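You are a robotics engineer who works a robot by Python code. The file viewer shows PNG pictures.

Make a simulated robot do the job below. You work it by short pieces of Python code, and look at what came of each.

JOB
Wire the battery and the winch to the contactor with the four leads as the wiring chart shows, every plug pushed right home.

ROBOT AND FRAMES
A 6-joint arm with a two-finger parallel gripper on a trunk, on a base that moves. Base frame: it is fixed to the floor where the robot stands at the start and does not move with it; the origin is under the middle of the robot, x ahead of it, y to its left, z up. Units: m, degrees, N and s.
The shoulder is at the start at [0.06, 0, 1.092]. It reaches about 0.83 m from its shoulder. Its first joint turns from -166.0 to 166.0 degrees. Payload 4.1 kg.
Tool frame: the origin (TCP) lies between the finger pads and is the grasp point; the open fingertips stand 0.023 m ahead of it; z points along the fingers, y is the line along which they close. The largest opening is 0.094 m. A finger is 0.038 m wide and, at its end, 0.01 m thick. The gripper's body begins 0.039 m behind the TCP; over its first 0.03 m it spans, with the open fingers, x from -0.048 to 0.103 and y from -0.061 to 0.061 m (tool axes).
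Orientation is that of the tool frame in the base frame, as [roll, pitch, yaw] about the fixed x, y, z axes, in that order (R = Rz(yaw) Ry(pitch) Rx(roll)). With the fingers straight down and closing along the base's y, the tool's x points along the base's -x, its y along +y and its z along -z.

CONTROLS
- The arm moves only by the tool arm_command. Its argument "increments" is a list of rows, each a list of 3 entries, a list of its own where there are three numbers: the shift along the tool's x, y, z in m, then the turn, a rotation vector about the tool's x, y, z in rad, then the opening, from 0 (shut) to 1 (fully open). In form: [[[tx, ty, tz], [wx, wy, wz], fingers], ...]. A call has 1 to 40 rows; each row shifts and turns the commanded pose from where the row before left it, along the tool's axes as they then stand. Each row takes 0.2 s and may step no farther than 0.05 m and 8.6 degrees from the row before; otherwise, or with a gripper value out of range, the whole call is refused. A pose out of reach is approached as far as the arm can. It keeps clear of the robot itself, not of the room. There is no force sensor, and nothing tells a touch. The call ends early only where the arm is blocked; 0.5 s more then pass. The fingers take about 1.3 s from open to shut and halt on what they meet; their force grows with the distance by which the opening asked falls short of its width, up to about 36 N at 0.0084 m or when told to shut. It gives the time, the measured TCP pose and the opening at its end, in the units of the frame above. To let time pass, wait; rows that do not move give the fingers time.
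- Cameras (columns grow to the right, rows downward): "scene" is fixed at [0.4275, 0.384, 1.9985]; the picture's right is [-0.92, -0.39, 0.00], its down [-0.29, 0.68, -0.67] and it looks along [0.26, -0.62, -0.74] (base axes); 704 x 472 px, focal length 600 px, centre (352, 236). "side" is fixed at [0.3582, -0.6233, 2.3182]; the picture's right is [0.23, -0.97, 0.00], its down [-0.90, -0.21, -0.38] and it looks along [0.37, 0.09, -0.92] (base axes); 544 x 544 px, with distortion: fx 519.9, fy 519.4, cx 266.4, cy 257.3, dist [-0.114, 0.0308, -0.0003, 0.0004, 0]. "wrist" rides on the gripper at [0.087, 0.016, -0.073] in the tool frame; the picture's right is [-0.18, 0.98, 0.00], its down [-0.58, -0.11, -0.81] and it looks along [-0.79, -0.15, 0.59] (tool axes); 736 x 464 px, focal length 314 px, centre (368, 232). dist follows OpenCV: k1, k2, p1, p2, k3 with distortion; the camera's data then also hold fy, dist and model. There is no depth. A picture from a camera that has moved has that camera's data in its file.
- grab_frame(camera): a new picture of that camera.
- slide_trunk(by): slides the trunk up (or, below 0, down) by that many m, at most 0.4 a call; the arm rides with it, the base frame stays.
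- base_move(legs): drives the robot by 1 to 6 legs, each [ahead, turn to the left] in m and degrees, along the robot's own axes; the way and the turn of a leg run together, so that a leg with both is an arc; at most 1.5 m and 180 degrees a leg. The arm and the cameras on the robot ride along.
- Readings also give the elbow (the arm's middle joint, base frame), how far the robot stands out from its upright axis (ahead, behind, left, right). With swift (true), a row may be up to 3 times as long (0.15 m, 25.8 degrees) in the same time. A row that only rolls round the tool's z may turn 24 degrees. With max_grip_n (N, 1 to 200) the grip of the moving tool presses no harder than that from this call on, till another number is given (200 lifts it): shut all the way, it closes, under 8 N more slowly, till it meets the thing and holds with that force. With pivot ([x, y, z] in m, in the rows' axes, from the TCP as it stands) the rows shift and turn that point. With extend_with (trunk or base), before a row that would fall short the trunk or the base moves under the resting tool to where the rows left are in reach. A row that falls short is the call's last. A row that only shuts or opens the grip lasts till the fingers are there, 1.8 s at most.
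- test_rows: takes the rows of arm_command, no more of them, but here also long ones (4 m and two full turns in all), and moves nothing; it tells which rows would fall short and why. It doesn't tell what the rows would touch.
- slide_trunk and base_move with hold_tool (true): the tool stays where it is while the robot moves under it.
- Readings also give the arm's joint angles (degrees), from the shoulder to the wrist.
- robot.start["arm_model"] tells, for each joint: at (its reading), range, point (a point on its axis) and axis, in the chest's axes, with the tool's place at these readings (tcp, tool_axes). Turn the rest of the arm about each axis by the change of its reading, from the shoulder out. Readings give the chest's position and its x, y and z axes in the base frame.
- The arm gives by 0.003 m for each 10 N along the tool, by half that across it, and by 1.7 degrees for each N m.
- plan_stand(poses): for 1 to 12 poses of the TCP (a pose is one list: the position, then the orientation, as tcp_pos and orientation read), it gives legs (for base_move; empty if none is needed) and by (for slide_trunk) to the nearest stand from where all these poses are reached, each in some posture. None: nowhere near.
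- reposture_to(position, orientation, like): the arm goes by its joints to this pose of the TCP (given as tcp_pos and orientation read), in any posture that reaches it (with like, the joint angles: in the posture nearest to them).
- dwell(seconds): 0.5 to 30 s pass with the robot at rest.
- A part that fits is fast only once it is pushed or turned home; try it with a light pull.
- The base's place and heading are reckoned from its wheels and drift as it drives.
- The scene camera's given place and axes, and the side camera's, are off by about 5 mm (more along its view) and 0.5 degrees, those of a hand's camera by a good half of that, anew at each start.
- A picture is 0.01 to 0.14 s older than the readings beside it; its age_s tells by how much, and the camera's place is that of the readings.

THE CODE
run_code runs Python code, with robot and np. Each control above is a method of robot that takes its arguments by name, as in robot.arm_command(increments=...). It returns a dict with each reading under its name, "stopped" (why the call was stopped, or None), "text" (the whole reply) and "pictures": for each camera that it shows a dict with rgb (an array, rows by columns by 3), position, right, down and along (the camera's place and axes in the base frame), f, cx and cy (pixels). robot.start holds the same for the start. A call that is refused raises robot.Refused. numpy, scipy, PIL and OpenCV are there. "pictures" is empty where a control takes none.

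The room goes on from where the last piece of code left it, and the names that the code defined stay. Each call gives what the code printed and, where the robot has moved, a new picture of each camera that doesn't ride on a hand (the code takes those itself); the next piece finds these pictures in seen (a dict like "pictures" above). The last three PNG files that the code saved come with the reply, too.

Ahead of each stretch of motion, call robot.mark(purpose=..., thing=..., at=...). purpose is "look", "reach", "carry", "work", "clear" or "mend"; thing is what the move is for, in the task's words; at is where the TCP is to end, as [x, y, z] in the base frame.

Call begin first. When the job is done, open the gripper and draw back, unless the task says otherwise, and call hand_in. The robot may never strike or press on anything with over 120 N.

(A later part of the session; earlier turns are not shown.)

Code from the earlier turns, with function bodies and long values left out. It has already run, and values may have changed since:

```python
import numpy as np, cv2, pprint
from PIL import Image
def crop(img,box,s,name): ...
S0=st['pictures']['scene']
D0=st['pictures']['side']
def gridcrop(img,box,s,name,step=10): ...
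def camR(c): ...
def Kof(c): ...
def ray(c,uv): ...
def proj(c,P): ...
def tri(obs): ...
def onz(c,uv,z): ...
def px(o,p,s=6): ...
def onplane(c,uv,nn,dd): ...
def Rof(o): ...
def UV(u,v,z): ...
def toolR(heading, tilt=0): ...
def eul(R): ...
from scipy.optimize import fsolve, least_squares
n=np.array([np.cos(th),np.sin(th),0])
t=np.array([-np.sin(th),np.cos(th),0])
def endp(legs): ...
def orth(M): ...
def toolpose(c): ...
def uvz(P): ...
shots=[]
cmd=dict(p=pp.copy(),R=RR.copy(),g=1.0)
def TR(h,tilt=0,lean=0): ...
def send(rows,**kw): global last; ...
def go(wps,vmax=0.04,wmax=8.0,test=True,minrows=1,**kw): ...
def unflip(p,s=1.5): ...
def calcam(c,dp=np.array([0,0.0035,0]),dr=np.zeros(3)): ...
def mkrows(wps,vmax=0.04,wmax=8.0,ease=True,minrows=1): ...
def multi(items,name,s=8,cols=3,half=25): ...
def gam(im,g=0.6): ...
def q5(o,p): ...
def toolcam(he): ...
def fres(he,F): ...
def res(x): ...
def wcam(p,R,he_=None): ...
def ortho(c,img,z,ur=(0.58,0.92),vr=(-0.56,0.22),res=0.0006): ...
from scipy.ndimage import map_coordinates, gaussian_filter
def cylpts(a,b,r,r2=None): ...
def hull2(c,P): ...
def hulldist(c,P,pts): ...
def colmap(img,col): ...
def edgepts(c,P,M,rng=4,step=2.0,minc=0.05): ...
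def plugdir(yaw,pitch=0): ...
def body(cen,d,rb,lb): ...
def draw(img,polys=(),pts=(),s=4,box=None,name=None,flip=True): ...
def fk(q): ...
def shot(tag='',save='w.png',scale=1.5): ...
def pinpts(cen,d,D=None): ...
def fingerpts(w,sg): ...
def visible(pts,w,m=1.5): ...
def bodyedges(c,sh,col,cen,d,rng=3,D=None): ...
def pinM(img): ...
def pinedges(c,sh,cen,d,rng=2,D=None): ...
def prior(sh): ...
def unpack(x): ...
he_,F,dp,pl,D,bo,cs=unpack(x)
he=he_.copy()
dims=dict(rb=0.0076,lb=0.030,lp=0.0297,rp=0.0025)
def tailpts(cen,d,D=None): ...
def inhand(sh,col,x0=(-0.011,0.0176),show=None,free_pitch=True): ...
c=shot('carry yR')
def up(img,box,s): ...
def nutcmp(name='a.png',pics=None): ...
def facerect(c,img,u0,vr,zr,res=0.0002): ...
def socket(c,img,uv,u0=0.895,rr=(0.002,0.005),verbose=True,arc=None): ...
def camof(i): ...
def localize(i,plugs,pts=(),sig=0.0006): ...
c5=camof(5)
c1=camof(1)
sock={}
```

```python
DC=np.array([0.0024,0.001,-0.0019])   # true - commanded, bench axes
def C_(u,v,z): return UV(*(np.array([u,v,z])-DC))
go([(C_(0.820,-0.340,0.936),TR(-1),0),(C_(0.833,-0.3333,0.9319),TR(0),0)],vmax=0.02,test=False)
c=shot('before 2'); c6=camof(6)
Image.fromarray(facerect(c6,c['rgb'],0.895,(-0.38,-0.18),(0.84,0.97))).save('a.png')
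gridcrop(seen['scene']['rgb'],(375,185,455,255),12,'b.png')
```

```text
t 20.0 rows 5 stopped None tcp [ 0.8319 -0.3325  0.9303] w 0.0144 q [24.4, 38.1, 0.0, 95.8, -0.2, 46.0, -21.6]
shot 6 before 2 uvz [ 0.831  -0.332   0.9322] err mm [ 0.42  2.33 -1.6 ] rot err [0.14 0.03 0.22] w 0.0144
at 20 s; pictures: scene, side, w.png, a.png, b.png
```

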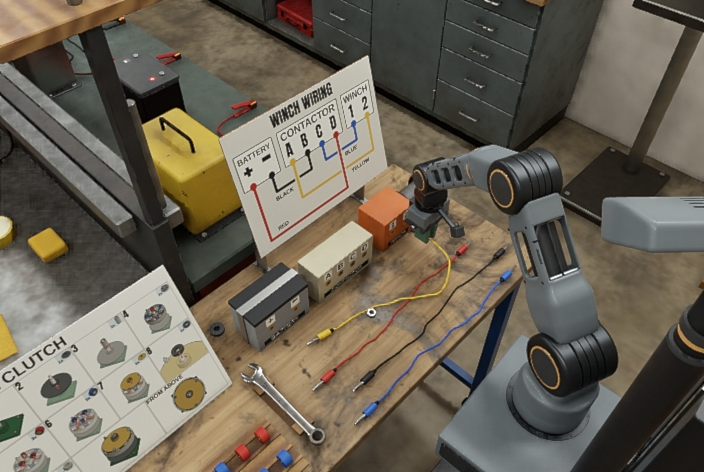

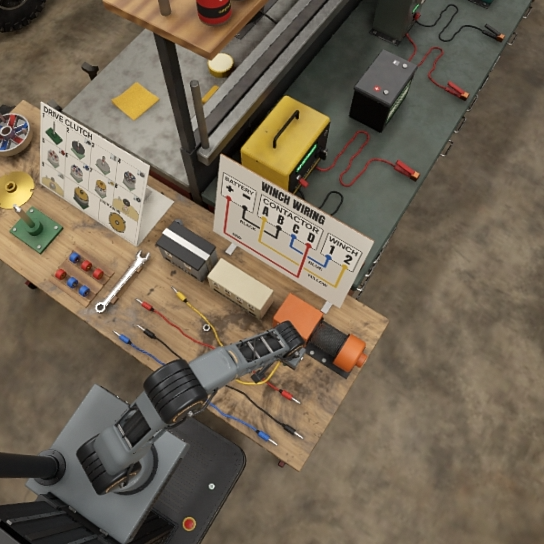

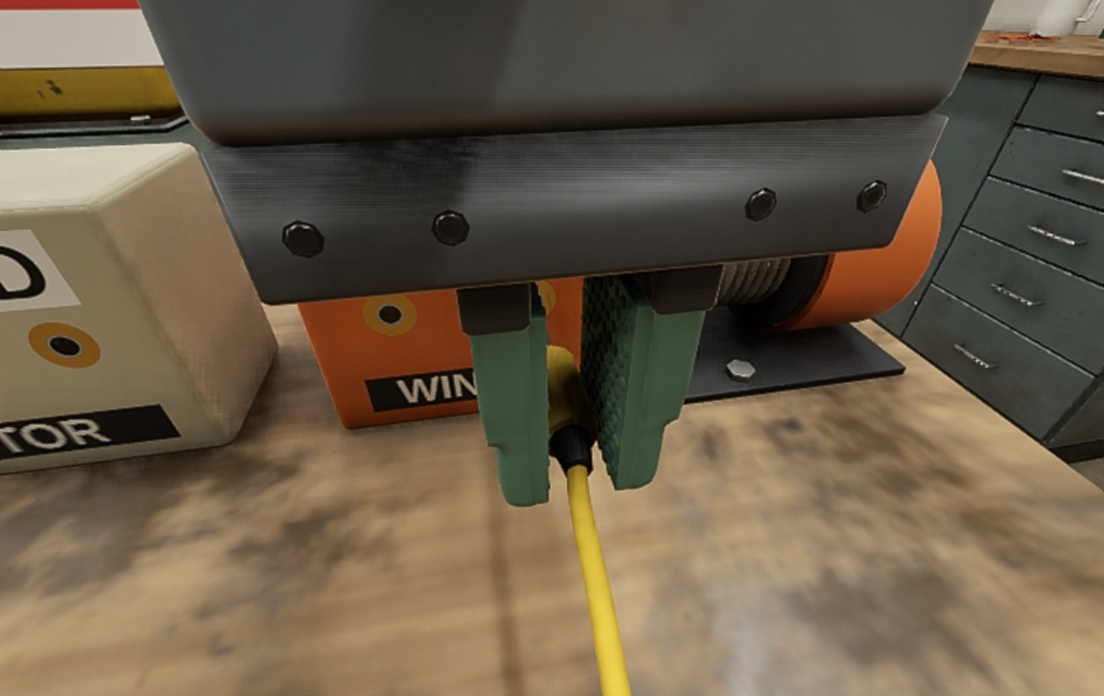

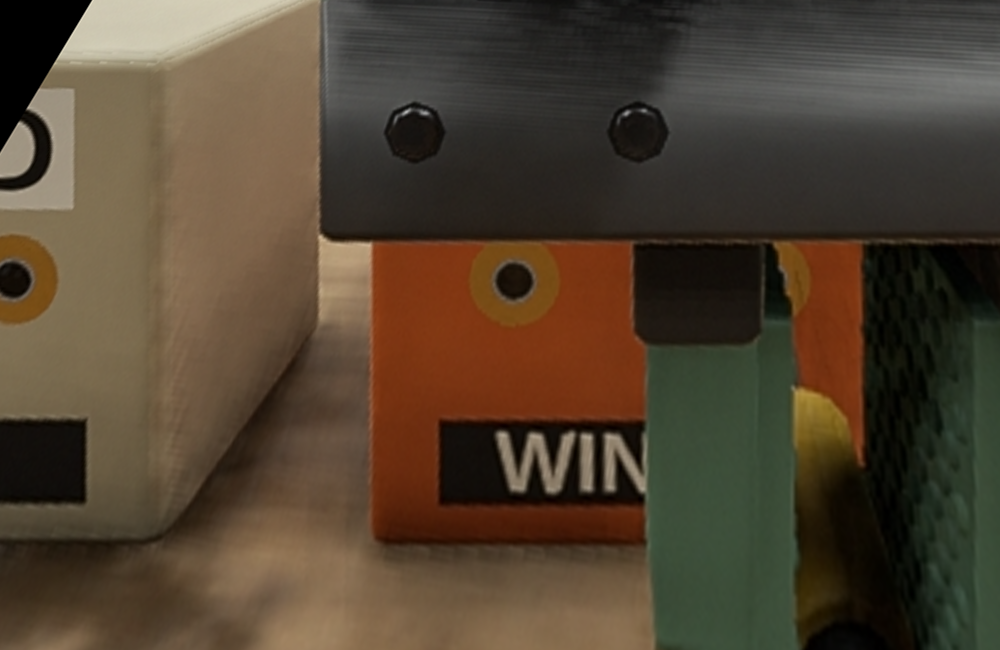

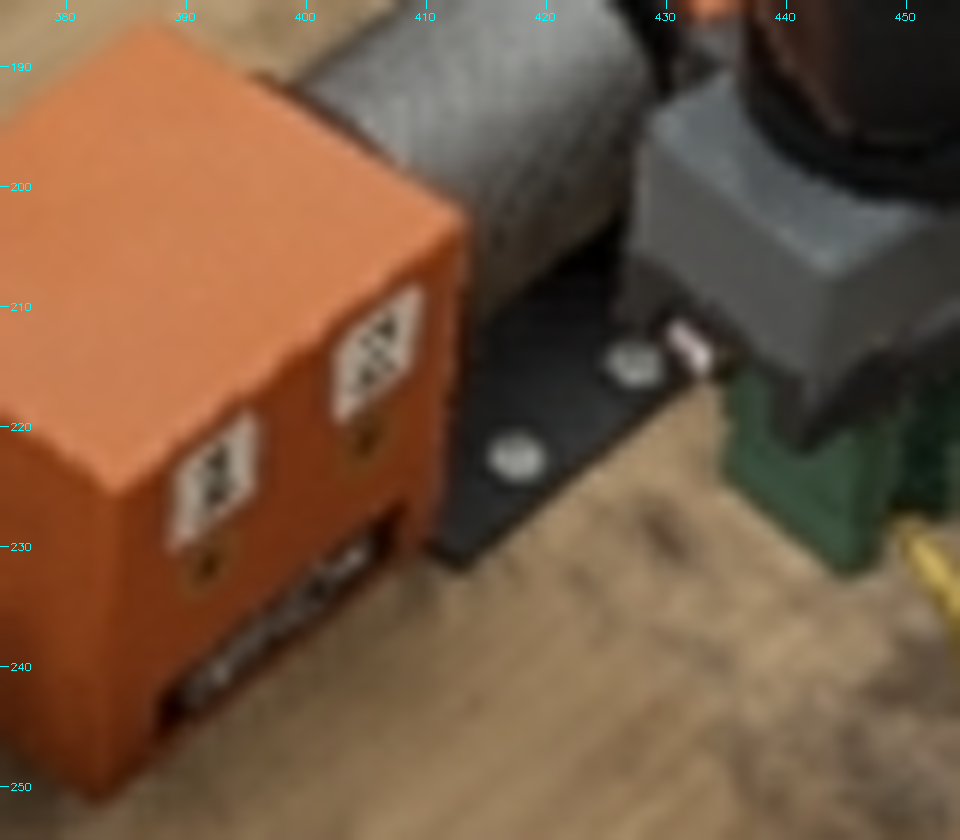

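```python
sock[6,'1']=socket(c6,shots[6]['rgb'],unflip((390,314))); sock[6,'D']=socket(c6,shots[6]['rgb'],unflip((65,345)))
def mapfit(verbose=True):
    ids=sorted({i for i,k in sock}); ks=sorted({k for i,k in sock})
    v0={'+':0.107,'-':0.037,'A':-0.0627,'B':-0.1027,'C':-0.1427,'D':-0.1827,'1':-0.283,'2':-0.333}
    def un(x):
        u0,sl,z=x[:3]; vs=x[3:3+len(ks)]; dp=x[3+len(ks):].reshape(-1,3)
        return {k:np.array([u0+sl*(v+0.2),v,z]) for k,v in zip(ks,vs)},{i:shots[i].get('anch',prior(shots[i]))+d for i,d in zip(ids,dp)},dp
    def f(x):
        S_,P_,dp=un(x); r_=[(proj(wcam(P_[i],shots[i]['R']),UV(*S_[k]))-uv)/0.3 for (i,k),uv in sock.items()]+[dp.ravel()/0.0006,[x[1]/0.005]]
        for a,b,d in (('1','2',0.05),('C','D',0.04),('B','C',0.04),('A','B',0.04)):
            if a in S_ and b in S_: r_.append([(S_[a][1]-S_[b][1]-d)/0.0002])
        return np.concatenate(r_)
    s=least_squares(f,np.r_[0.894,0,0.914,[v0[k] for k in ks],np.zeros(3*len(ids))],x_scale=1e-3); S_,P_,dp=un(s.x)
    for i in ids: shots[i]['true']=P_[i]
    if verbose:
        print({k:v.round(4).tolist() for k,v in S_.items()},'slope deg',np.degrees(s.x[1]).round(2),'max res',abs(s.fun).max().round(1))
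        for i in ids[-3:]: print(i,uvz(P_[i]).round(4),'true-prior',(1000*uvz(P_[i]-prior(shots[i]))).round(2),'true-cmd',(1000*uvz(P_[i]-shots[i]['cmd'][0])).round(2))
    return S_
SK=mapfit()
def tipoff(i,k,ih):
    sh=shots[i]; d=sh['R']@np.array([-np.cos(ih[3]),0,-np.sin(ih[3])]); cen=sh['true']+sh['R']@np.array(ih[:3]); tip=cen+d*0.0447
    print('tip-socket mm',(1000*(uvz(tip)-SK[k])).round(2),'front-socket',(1000*(uvz(cen+d*0.015)-SK[k])).round(2),'dir deg',np.degrees(uvz(d)[1:]).round(2)); return uvz(tip)-SK[k]
ih=np.array([-0.0102,0,0.0175,0.0]); e=tipoff(6,'2',ih)
tc=toolcam(he); dd=np.array([-1.,0,0])
Image.fromarray(np.hstack([draw(gam(shots[i]['rgb']),[hull2(tc,g_)[0] for g_ in (body(ih[:3],dd,dims['rb'],dims['lb']),pinpts(ih[:3],dd),tailpts(ih[:3],dd))],(),6,(325,135,395,285)) for i in (4,5,6)])).save('a.png')
sc=robot.grab_frame(camera='scene')['pictures']['scene']; gridcrop(sc['rgb'],(375,185,455,255),12,'b.png')
```

```text
socket [ 0.895  -0.2828  0.9139] r 3.61 rms 0.07
 socket [ 0.895  -0.1824  0.9141] r 3.61 rms 0.06
{'1': [0.8937, -0.2835, 0.9145], '2': [0.8936, -0.3335, 0.9145], 'C': [0.8939, -0.1437, 0.9145], 'D': [0.8939, -0.1837, 0.9145]} slope deg 0.09 max res 0.9
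1 [ 0.6611 -0.4082  1.0781] true-prior [ 0.32 -0.04  0.43] true-cmd [ 1.09  1.81 -1.89]
5 [ 0.8051 -0.3774  0.9531] true-prior [-0.26  0.46 -0.23] true-cmd [ 2.09  0.59 -1.9 ]
6 [ 0.8314 -0.3327  0.931 ] true-prior [-0.06 -0.42 -0.2 ] true-cmd [ 0.81  1.64 -2.75]
tip-socket mm [-7.35  0.57 -0.94] front-socket [-37.05   0.69  -0.92] dir deg [-0.22 -0.03]
at 20 s; pictures: a.png, b.png
```

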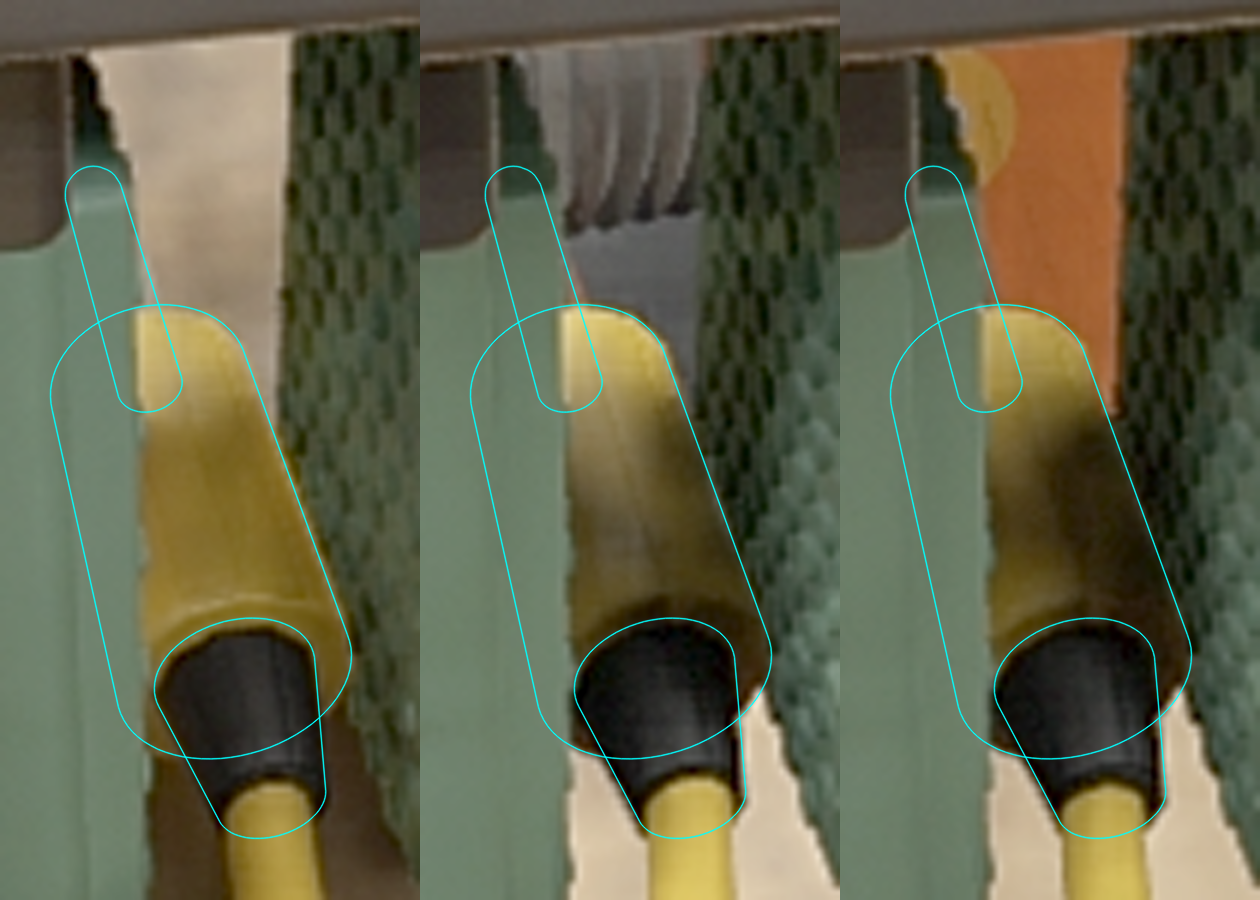

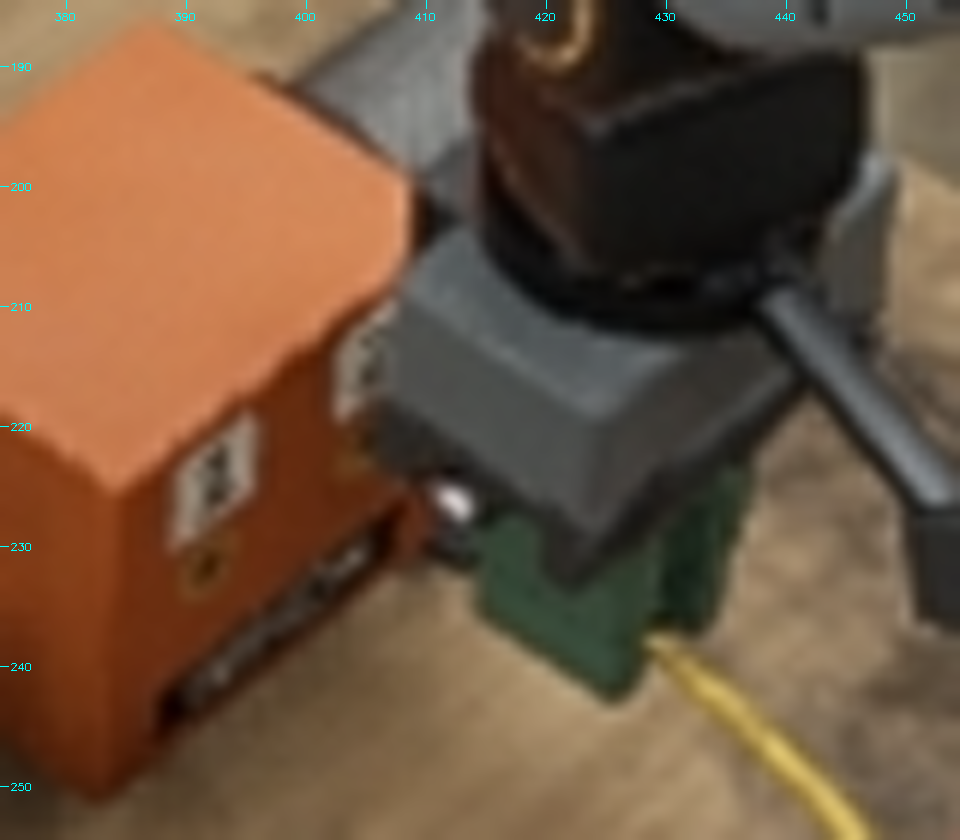

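```python
def rel(du,dv,dz,g=None): return [(cmd['R'].T@UV(du,dv,dz)).tolist(),[0,0,0],cmd['g'] if g is None else g]
robot.mark(purpose='work',thing='yellow plug into winch socket 2',at=UV(0.8685,-0.3335,0.932).round(3).tolist())
send([rel(0.003,-0.0005,0.0008),rel(0.004,0,0),rel(0.005,0,0),rel(0.005,0,0)])
c=shot('in 10 of 2'); 
def track(keys,u0=0.895):
    i=len(shots)-1; sh=shots[i]; c=camof(i); tc=toolcam(he)
    for k in keys:
        uv=proj(c,UV(*SK[k])); sock[i,k]=socket(c,sh['rgb'],uv,u0,verbose=True)
def overlay(ih,name='a.png',ids=(-2,-1)):
    dd=np.array([-np.cos(ih[3]),0,-np.sin(ih[3])]); tc=toolcam(he)
    Image.fromarray(np.hstack([draw(gam(shots[i]['rgb']),[hull2(tc,g_)[0] for g_ in (body(ih[:3],dd,dims['rb'],dims['lb']),pinpts(ih[:3],dd),tailpts(ih[:3],dd))],(),6,(325,135,395,285)) for i in ids])).save(name)
overlay(ih)
print(uvz(prior(c)).round(4), proj(camof(7),UV(*SK['1'])), proj(camof(7),UV(*SK['D'])))
```

```text
t 21.3 rows 4 stopped None tcp [ 0.8481 -0.3345  0.9324] w 0.0144 q [24.0, 40.5, 0.0, 90.9, -0.1, 48.9, -21.8]
shot 7 in 10 of 2 uvz [ 0.8474 -0.3339  0.933 ] err mm [-0.2   0.89 -1.63] rot err [-0.05  0.35 -0.4 ] w 0.0144
[ 0.8478 -0.3342  0.9327] [479.42969533 233.79078569] [712.83741424 209.38030596]
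at 21 s; pictures: scene, side, w.png, a.png
```

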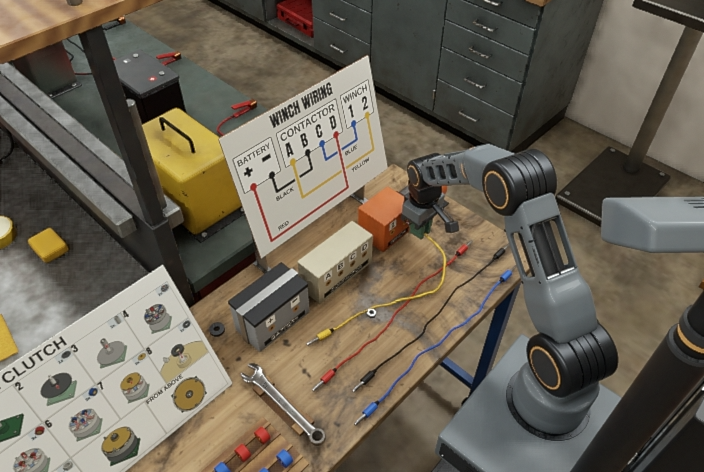

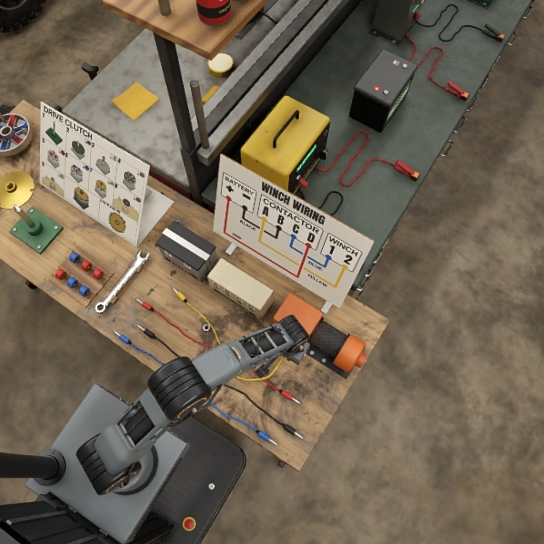

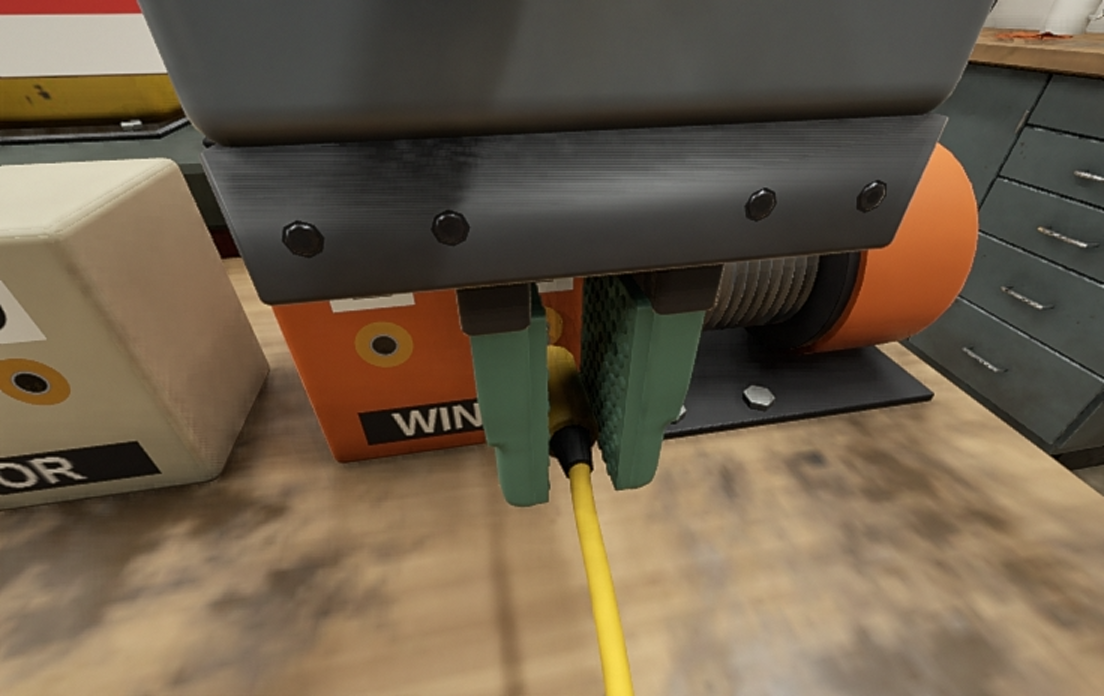

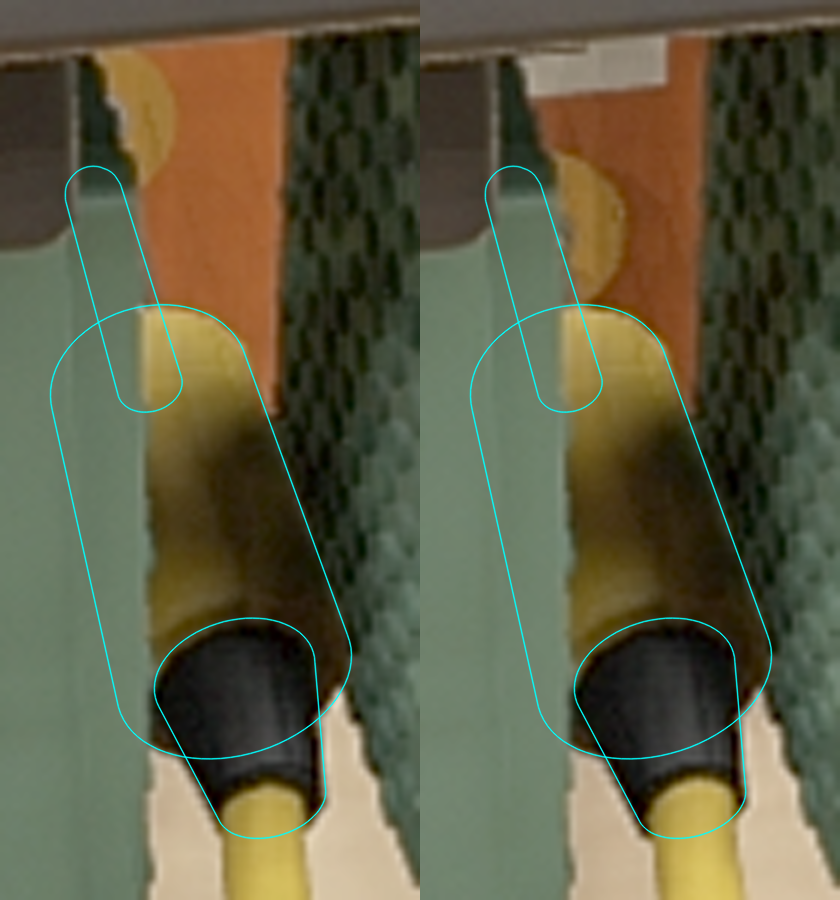

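```python
track(['1','D']); SK=mapfit(); e=tipoff(7,'2',ih)
rem=-(e[0]-0.0297); print('remaining',rem)
tot=rem+0.002
send([rel(tot*0.28,0,0),rel(tot*0.28,0,0),rel(tot*0.22,0,0),rel(tot*0.14,0,0),rel(tot*0.08,0,0),rel(0,0,0)])
c=shot('home 2'); overlay(ih); track(['1']); SK=mapfit(); e=tipoff(8,'2',ih)
```

```text
socket [ 0.895  -0.2832  0.9132] r 3.68 rms 0.06
 socket [ 0.895  -0.1814  0.9131] r 3.69 rms 0.07
{'1': [0.8934, -0.2836, 0.9146], '2': [0.8934, -0.3336, 0.9146], 'C': [0.8934, -0.1438, 0.9146], 'D': [0.8934, -0.1838, 0.9146]} slope deg 0.0 max res 1.1
5 [ 0.805  -0.3775  0.9531] true-prior [-0.32  0.39 -0.22] true-cmd [ 2.03  0.52 -1.89]
6 [ 0.831  -0.3328  0.9312] true-prior [-0.51 -0.52 -0.02] true-cmd [ 0.37  1.53 -2.57]
7 [ 0.8484 -0.3342  0.9326] true-prior [ 0.67  0.04 -0.11] true-cmd [ 0.84  0.61 -2.03]
tip-socket mm [ 9.82 -0.19  0.14] front-socket [-19.88  -0.4    0.32] dir deg [ 0.4  -0.35]
remaining 0.01988492808323555
t 22.5 rows 6 stopped None tcp [ 0.867  -0.3347  0.9336] w 0.0144 q [23.1, 43.4, 0.0, 85.7, -0.2, 51.7, -20.6]
shot 8 home 2 uvz [ 0.8646 -0.3339  0.9343] err mm [-4.9   0.89 -0.34] rot err [-0.06  0.75 -0.13] w 0.0144
 socket [ 0.895  -0.2838  0.9145] r 3.67 rms 0.08
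{'1': [0.8938, -0.2837, 0.9146], '2': [0.8938, -0.3337, 0.9146], 'C': [0.8938, -0.1437, 0.9146], 'D': [0.8938, -0.1836, 0.9146]} slope deg -0.01 max res 1.2
6 [ 0.8311 -0.3329  0.9314] true-prior [-0.42 -0.62  0.11] true-cmd [ 0.46  1.44 -2.44]
7 [ 0.8486 -0.3343  0.9327] true-prior [ 0.79 -0.07  0.02] true-cmd [ 0.96  0.51 -1.89]
8 [ 0.8653 -0.334   0.9334] true-prior [-0.49  0.31 -0.49] true-cmd [-4.2   0.8  -1.16]
tip-socket mm [26.13 -0.18  0.66] front-socket [-3.57 -0.25  1.05] dir deg [ 0.13 -0.75]
at 23 s; pictures: scene, side, w.png, a.png
```

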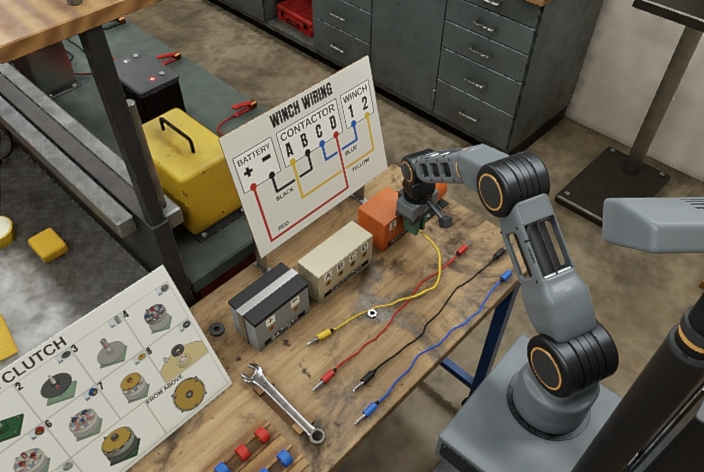

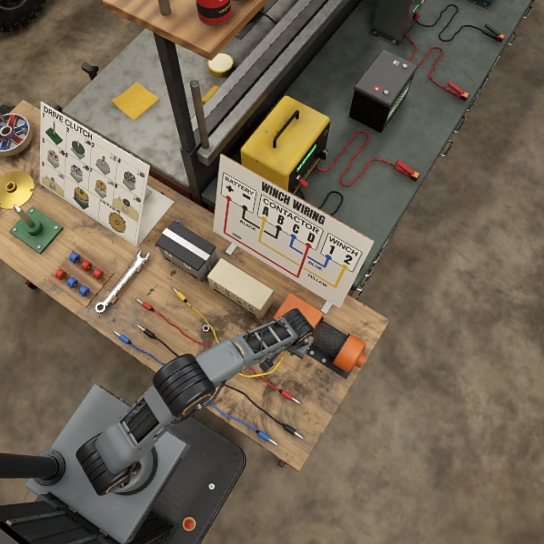

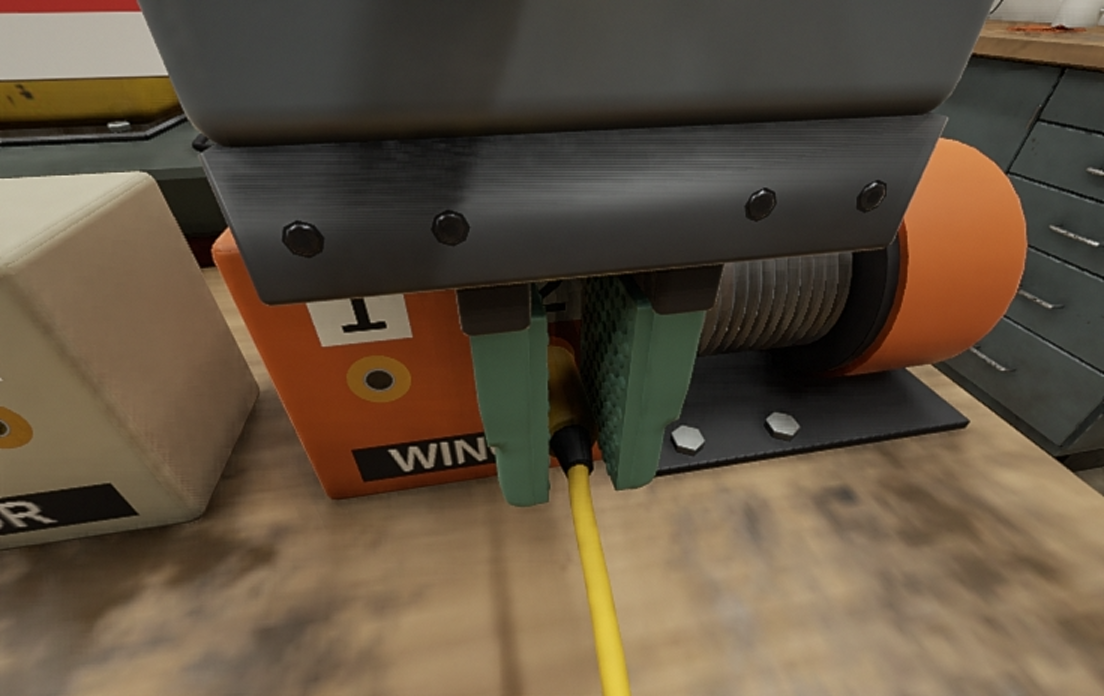

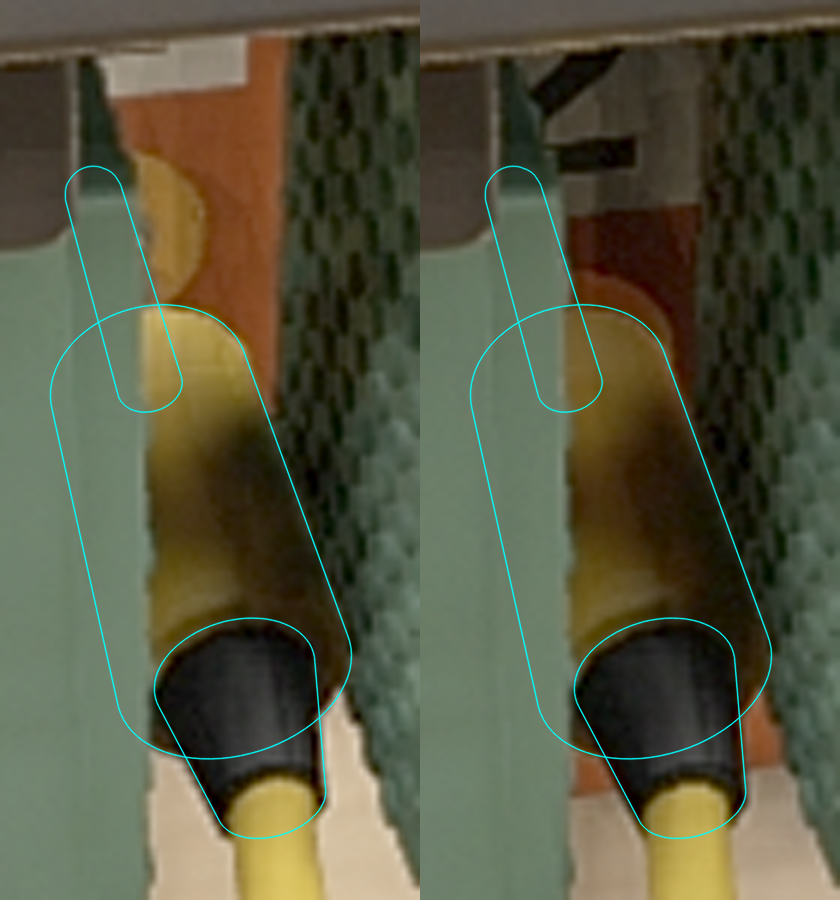

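```python
send([rel(0.0013,0,-0.0004),rel(0.0012,0,-0.0003),rel(0,0,0),rel(0,0,0)])
c=shot('press 2'); overlay(ih); track(['1']); SK=mapfit(); e=tipoff(9,'2',ih)
def fresh(): return {k:robot.grab_frame(camera=k)['pictures'][k] for k in ('scene','side')}
nutcmp('b.png',fresh())
```

```text
t 23.4 rows 4 stopped None tcp [ 0.87   -0.3336  0.9333] w 0.0144 q [22.9, 43.9, 0.0, 84.7, -0.3, 52.1, -20.4]
shot 9 press 2 uvz [ 0.8682 -0.3343  0.9346] err mm [-3.78  0.46  0.74] rot err [-0.01  0.7  -0.15] w 0.0144
 socket [ 0.895  -0.2833  0.9141] r 3.68 rms 0.05
{'1': [0.8939, -0.2836, 0.9146], '2': [0.894, -0.3336, 0.9146], 'C': [0.8939, -0.1436, 0.9146], 'D': [0.8939, -0.1835, 0.9146]} slope deg -0.02 max res 1.3
7 [ 0.8486 -0.3343  0.9328] true-prior [ 0.83 -0.06  0.07] true-cmd [ 1.    0.52 -1.84]
8 [ 0.8653 -0.334   0.9335] true-prior [-0.44  0.32 -0.43] true-cmd [-4.15  0.81 -1.1 ]
9 [ 0.8689 -0.334   0.9337] true-prior [-0.21 -0.07 -0.27] true-cmd [-3.11  0.76 -0.2 ]
tip-socket mm [29.6  -0.24  0.96] front-socket [-0.09 -0.32  1.33] dir deg [ 0.15 -0.7 ]
at 23 s; pictures: scene, side, w.png, a.png, b.png
```

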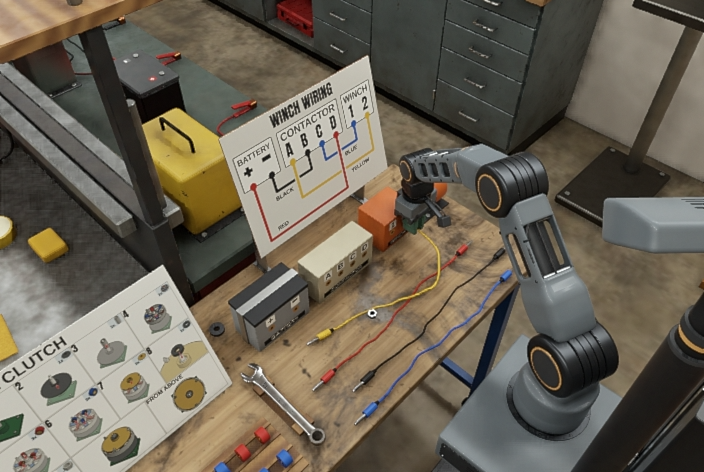

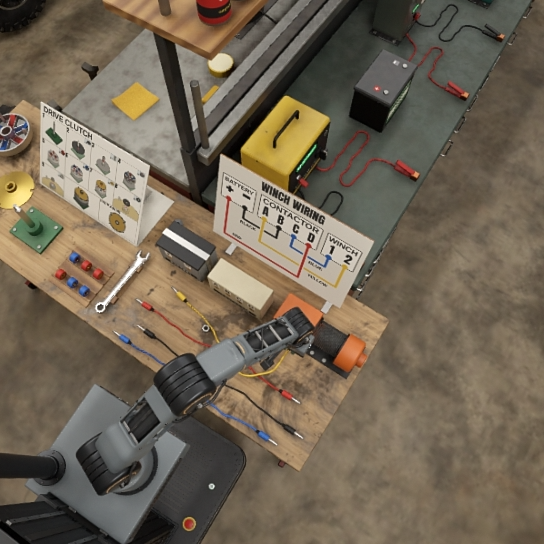

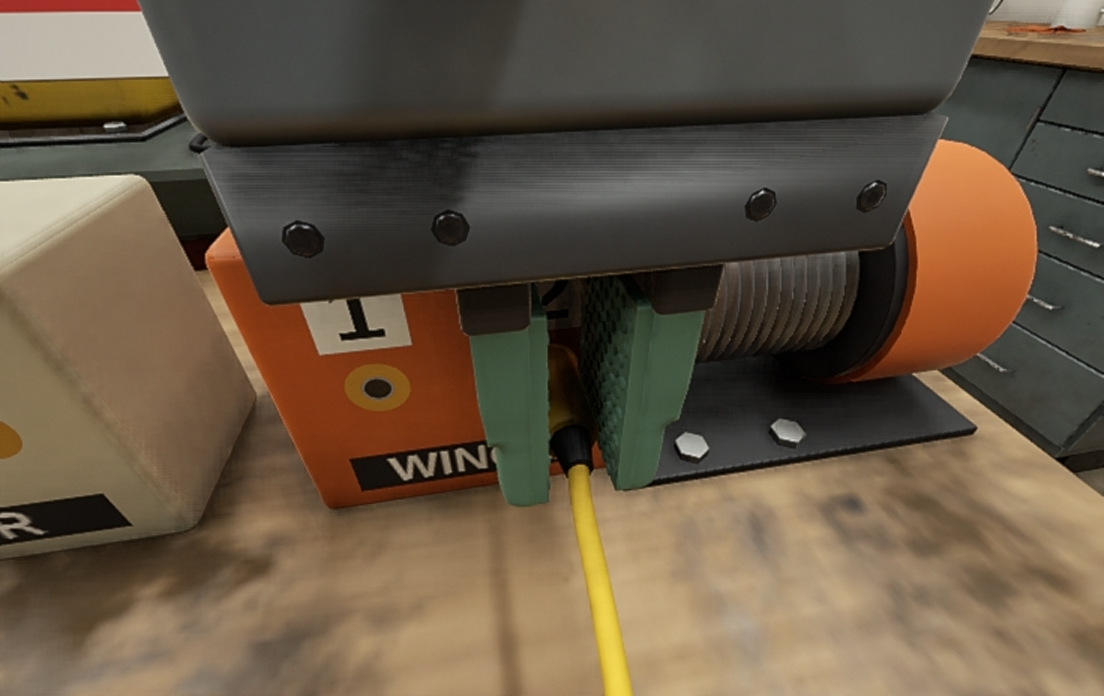

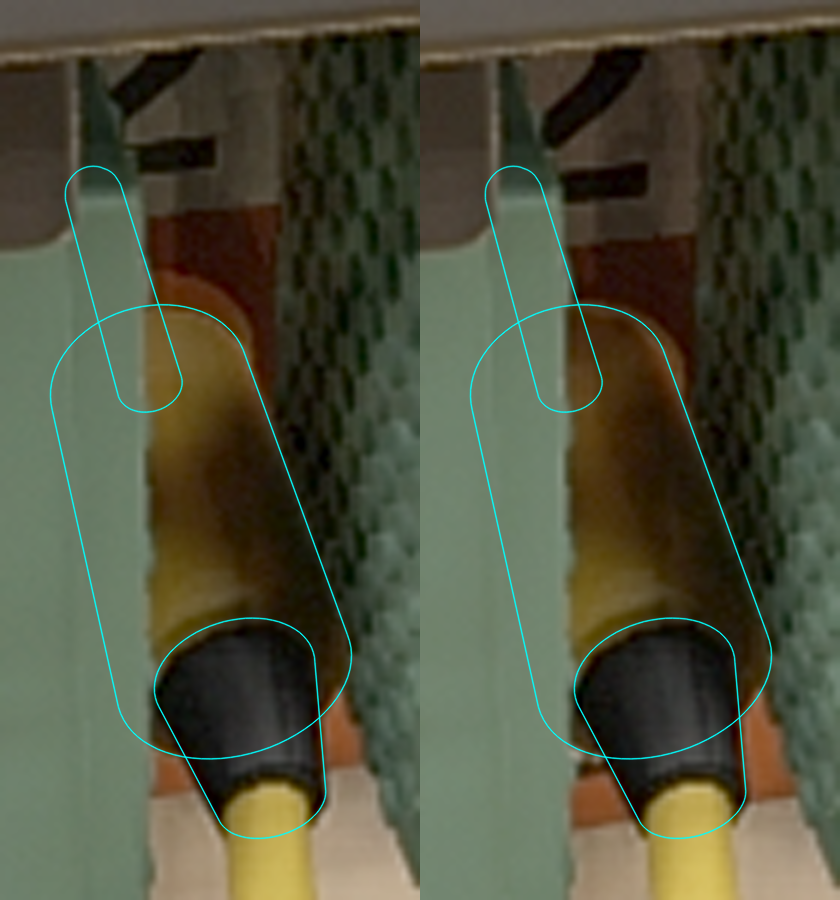

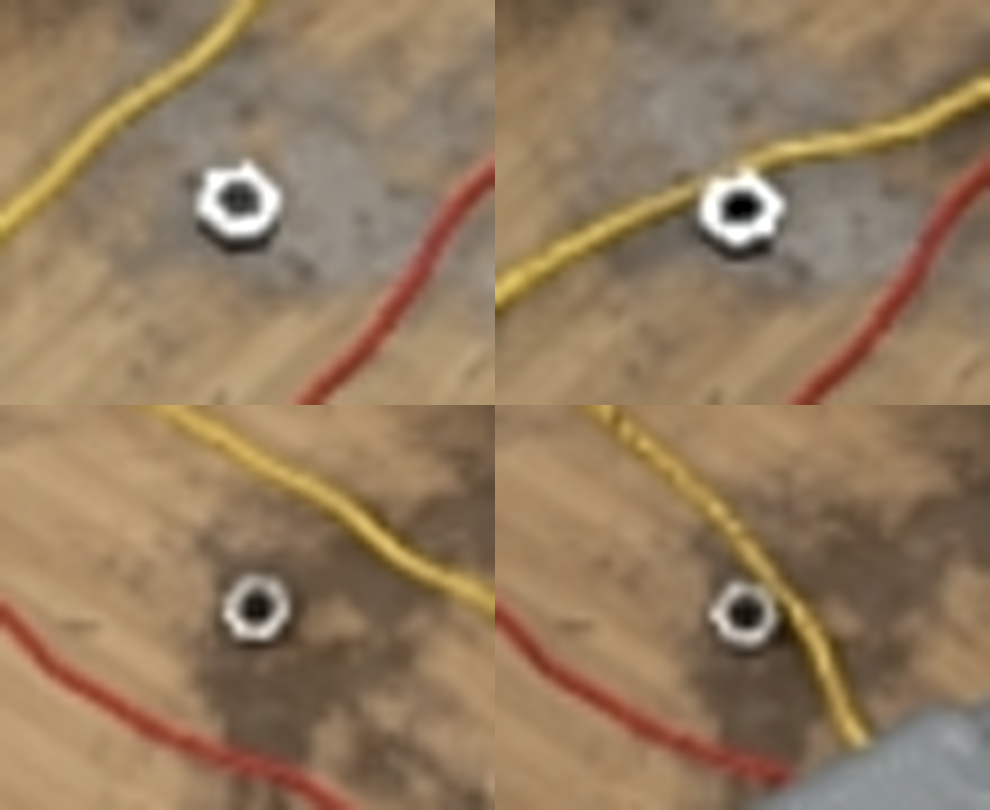

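```python
send([rel(0.0015,0,0),rel(0,0,0),rel(0,0,0)])
c=shot('press 2b',save=None); overlay(ih); track(['1']); SK=mapfit(); e=tipoff(10,'2',ih)
```

```text
t 24.1 rows 3 stopped None tcp [ 0.8701 -0.3336  0.9334] w 0.0144 q [22.9, 44.1, 0.0, 84.5, -0.3, 52.4, -20.4]
shot 10 press 2b uvz [ 0.8683 -0.3343  0.9348] err mm [-5.18  0.48  0.89] rot err [-0.05  0.8  -0.14] w 0.0144
 socket [ 0.895  -0.2833  0.9142] r 3.69 rms 0.05
{'1': [0.894, -0.2836, 0.9146], '2': [0.8941, -0.3336, 0.9146], 'C': [0.894, -0.1435, 0.9146], 'D': [0.894, -0.1835, 0.9146]} slope deg -0.03 max res 1.3
8 [ 0.8654 -0.334   0.9336] true-prior [-0.4   0.33 -0.38] true-cmd [-4.11  0.83 -1.05]
9 [ 0.8689 -0.334   0.9338] true-prior [-0.17 -0.05 -0.22] true-cmd [-3.07  0.78 -0.15]
10 [ 0.869  -0.334   0.9338] true-prior [-0.21 -0.09 -0.28] true-cmd [-4.51  0.77 -0.08]
tip-socket mm [29.57 -0.25  0.98] front-socket [-0.13 -0.33  1.4 ] dir deg [ 0.14 -0.8 ]
at 24 s; pictures: scene, side, a.png
```

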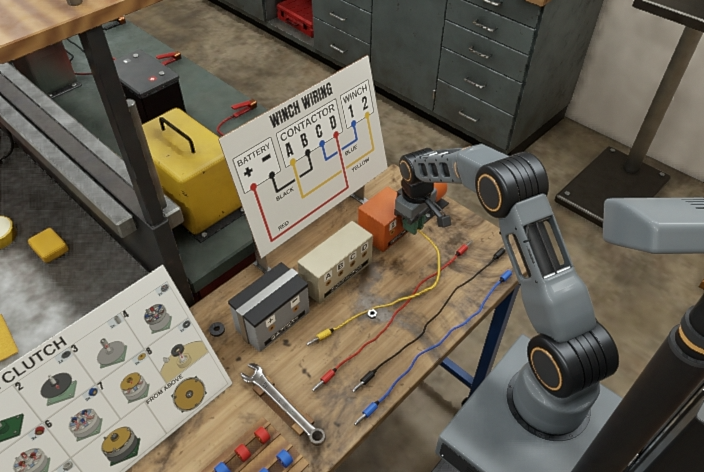

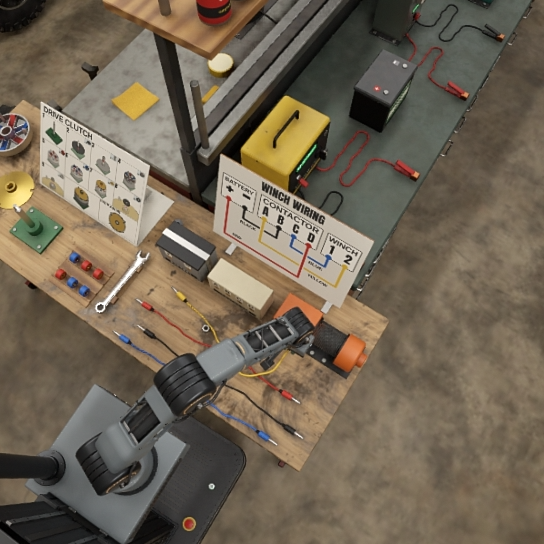

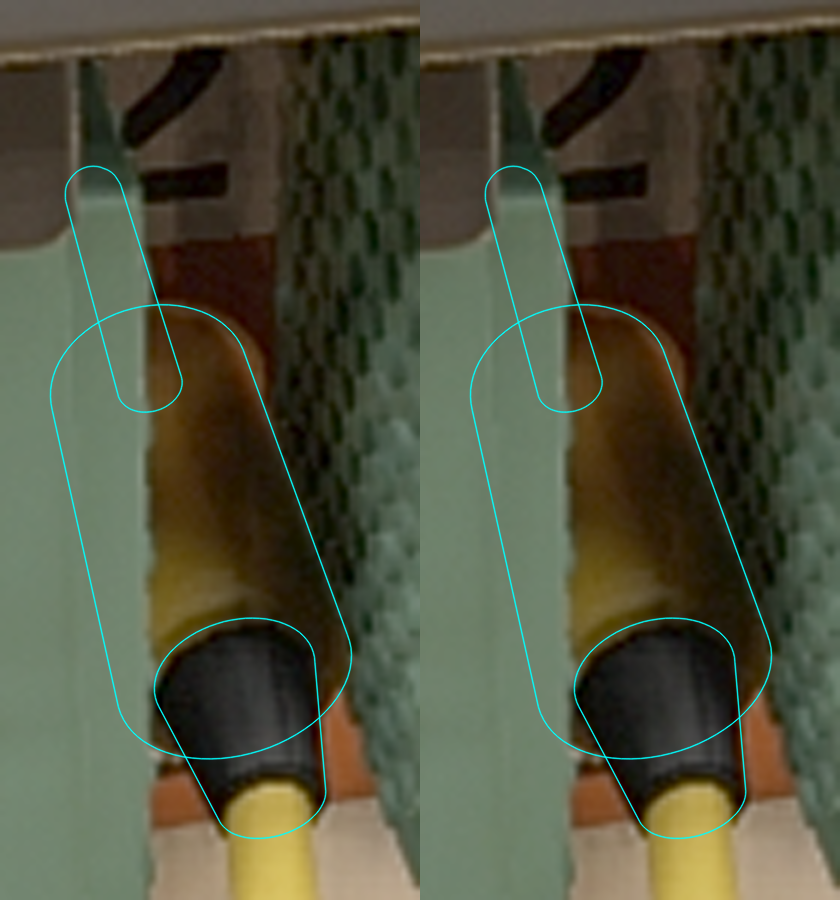

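```python
send([rel(-0.004,0,0.0005),rel(-0.003,0,0),rel(-0.0012,0,0),rel(0,0,0)])
c=shot('pull 2',save=None); overlay(ih); track(['1']); SK=mapfit(); e=tipoff(11,'2',ih)
F_=fresh()
gridcrop(F_['side']['rgb'],(150,265,310,410),7,'b.png'); gridcrop(F_['scene']['rgb'],(280,200,480,380),5.5,'c.png')
```

```text
t 25.0 rows 4 stopped None tcp [ 0.8698 -0.3333  0.9328] w 0.0144 q [23.0, 43.2, 0.0, 85.9, -0.2, 50.8, -20.4]
shot 11 pull 2 uvz [ 0.8695 -0.334   0.9334] err mm [ 4.21  0.83 -1.01] rot err [0.2  0.05 0.04] w 0.0144
 socket [ 0.895  -0.2834  0.9144] r 3.67 rms 0.05
{'1': [0.8941, -0.2836, 0.9146], '2': [0.8942, -0.3336, 0.9146], 'C': [0.8941, -0.1435, 0.9146], 'D': [0.8941, -0.1834, 0.9146]} slope deg -0.03 max res 1.4
9 [ 0.869  -0.334   0.9338] true-prior [-0.13 -0.06 -0.17] true-cmd [-3.02  0.77 -0.1 ]
10 [ 0.869  -0.334   0.9339] true-prior [-0.16 -0.1  -0.23] true-cmd [-4.46  0.76 -0.03]
11 [ 0.8694 -0.3336  0.9328] true-prior [-0.27  0.02 -0.33] true-cmd [ 4.08  1.16 -1.63]
tip-socket mm [30.08 -0.13  0.65] front-socket [ 0.38 -0.1   0.67] dir deg [-0.04 -0.05]
at 25 s; pictures: scene, side, a.png, b.png, c.png
```

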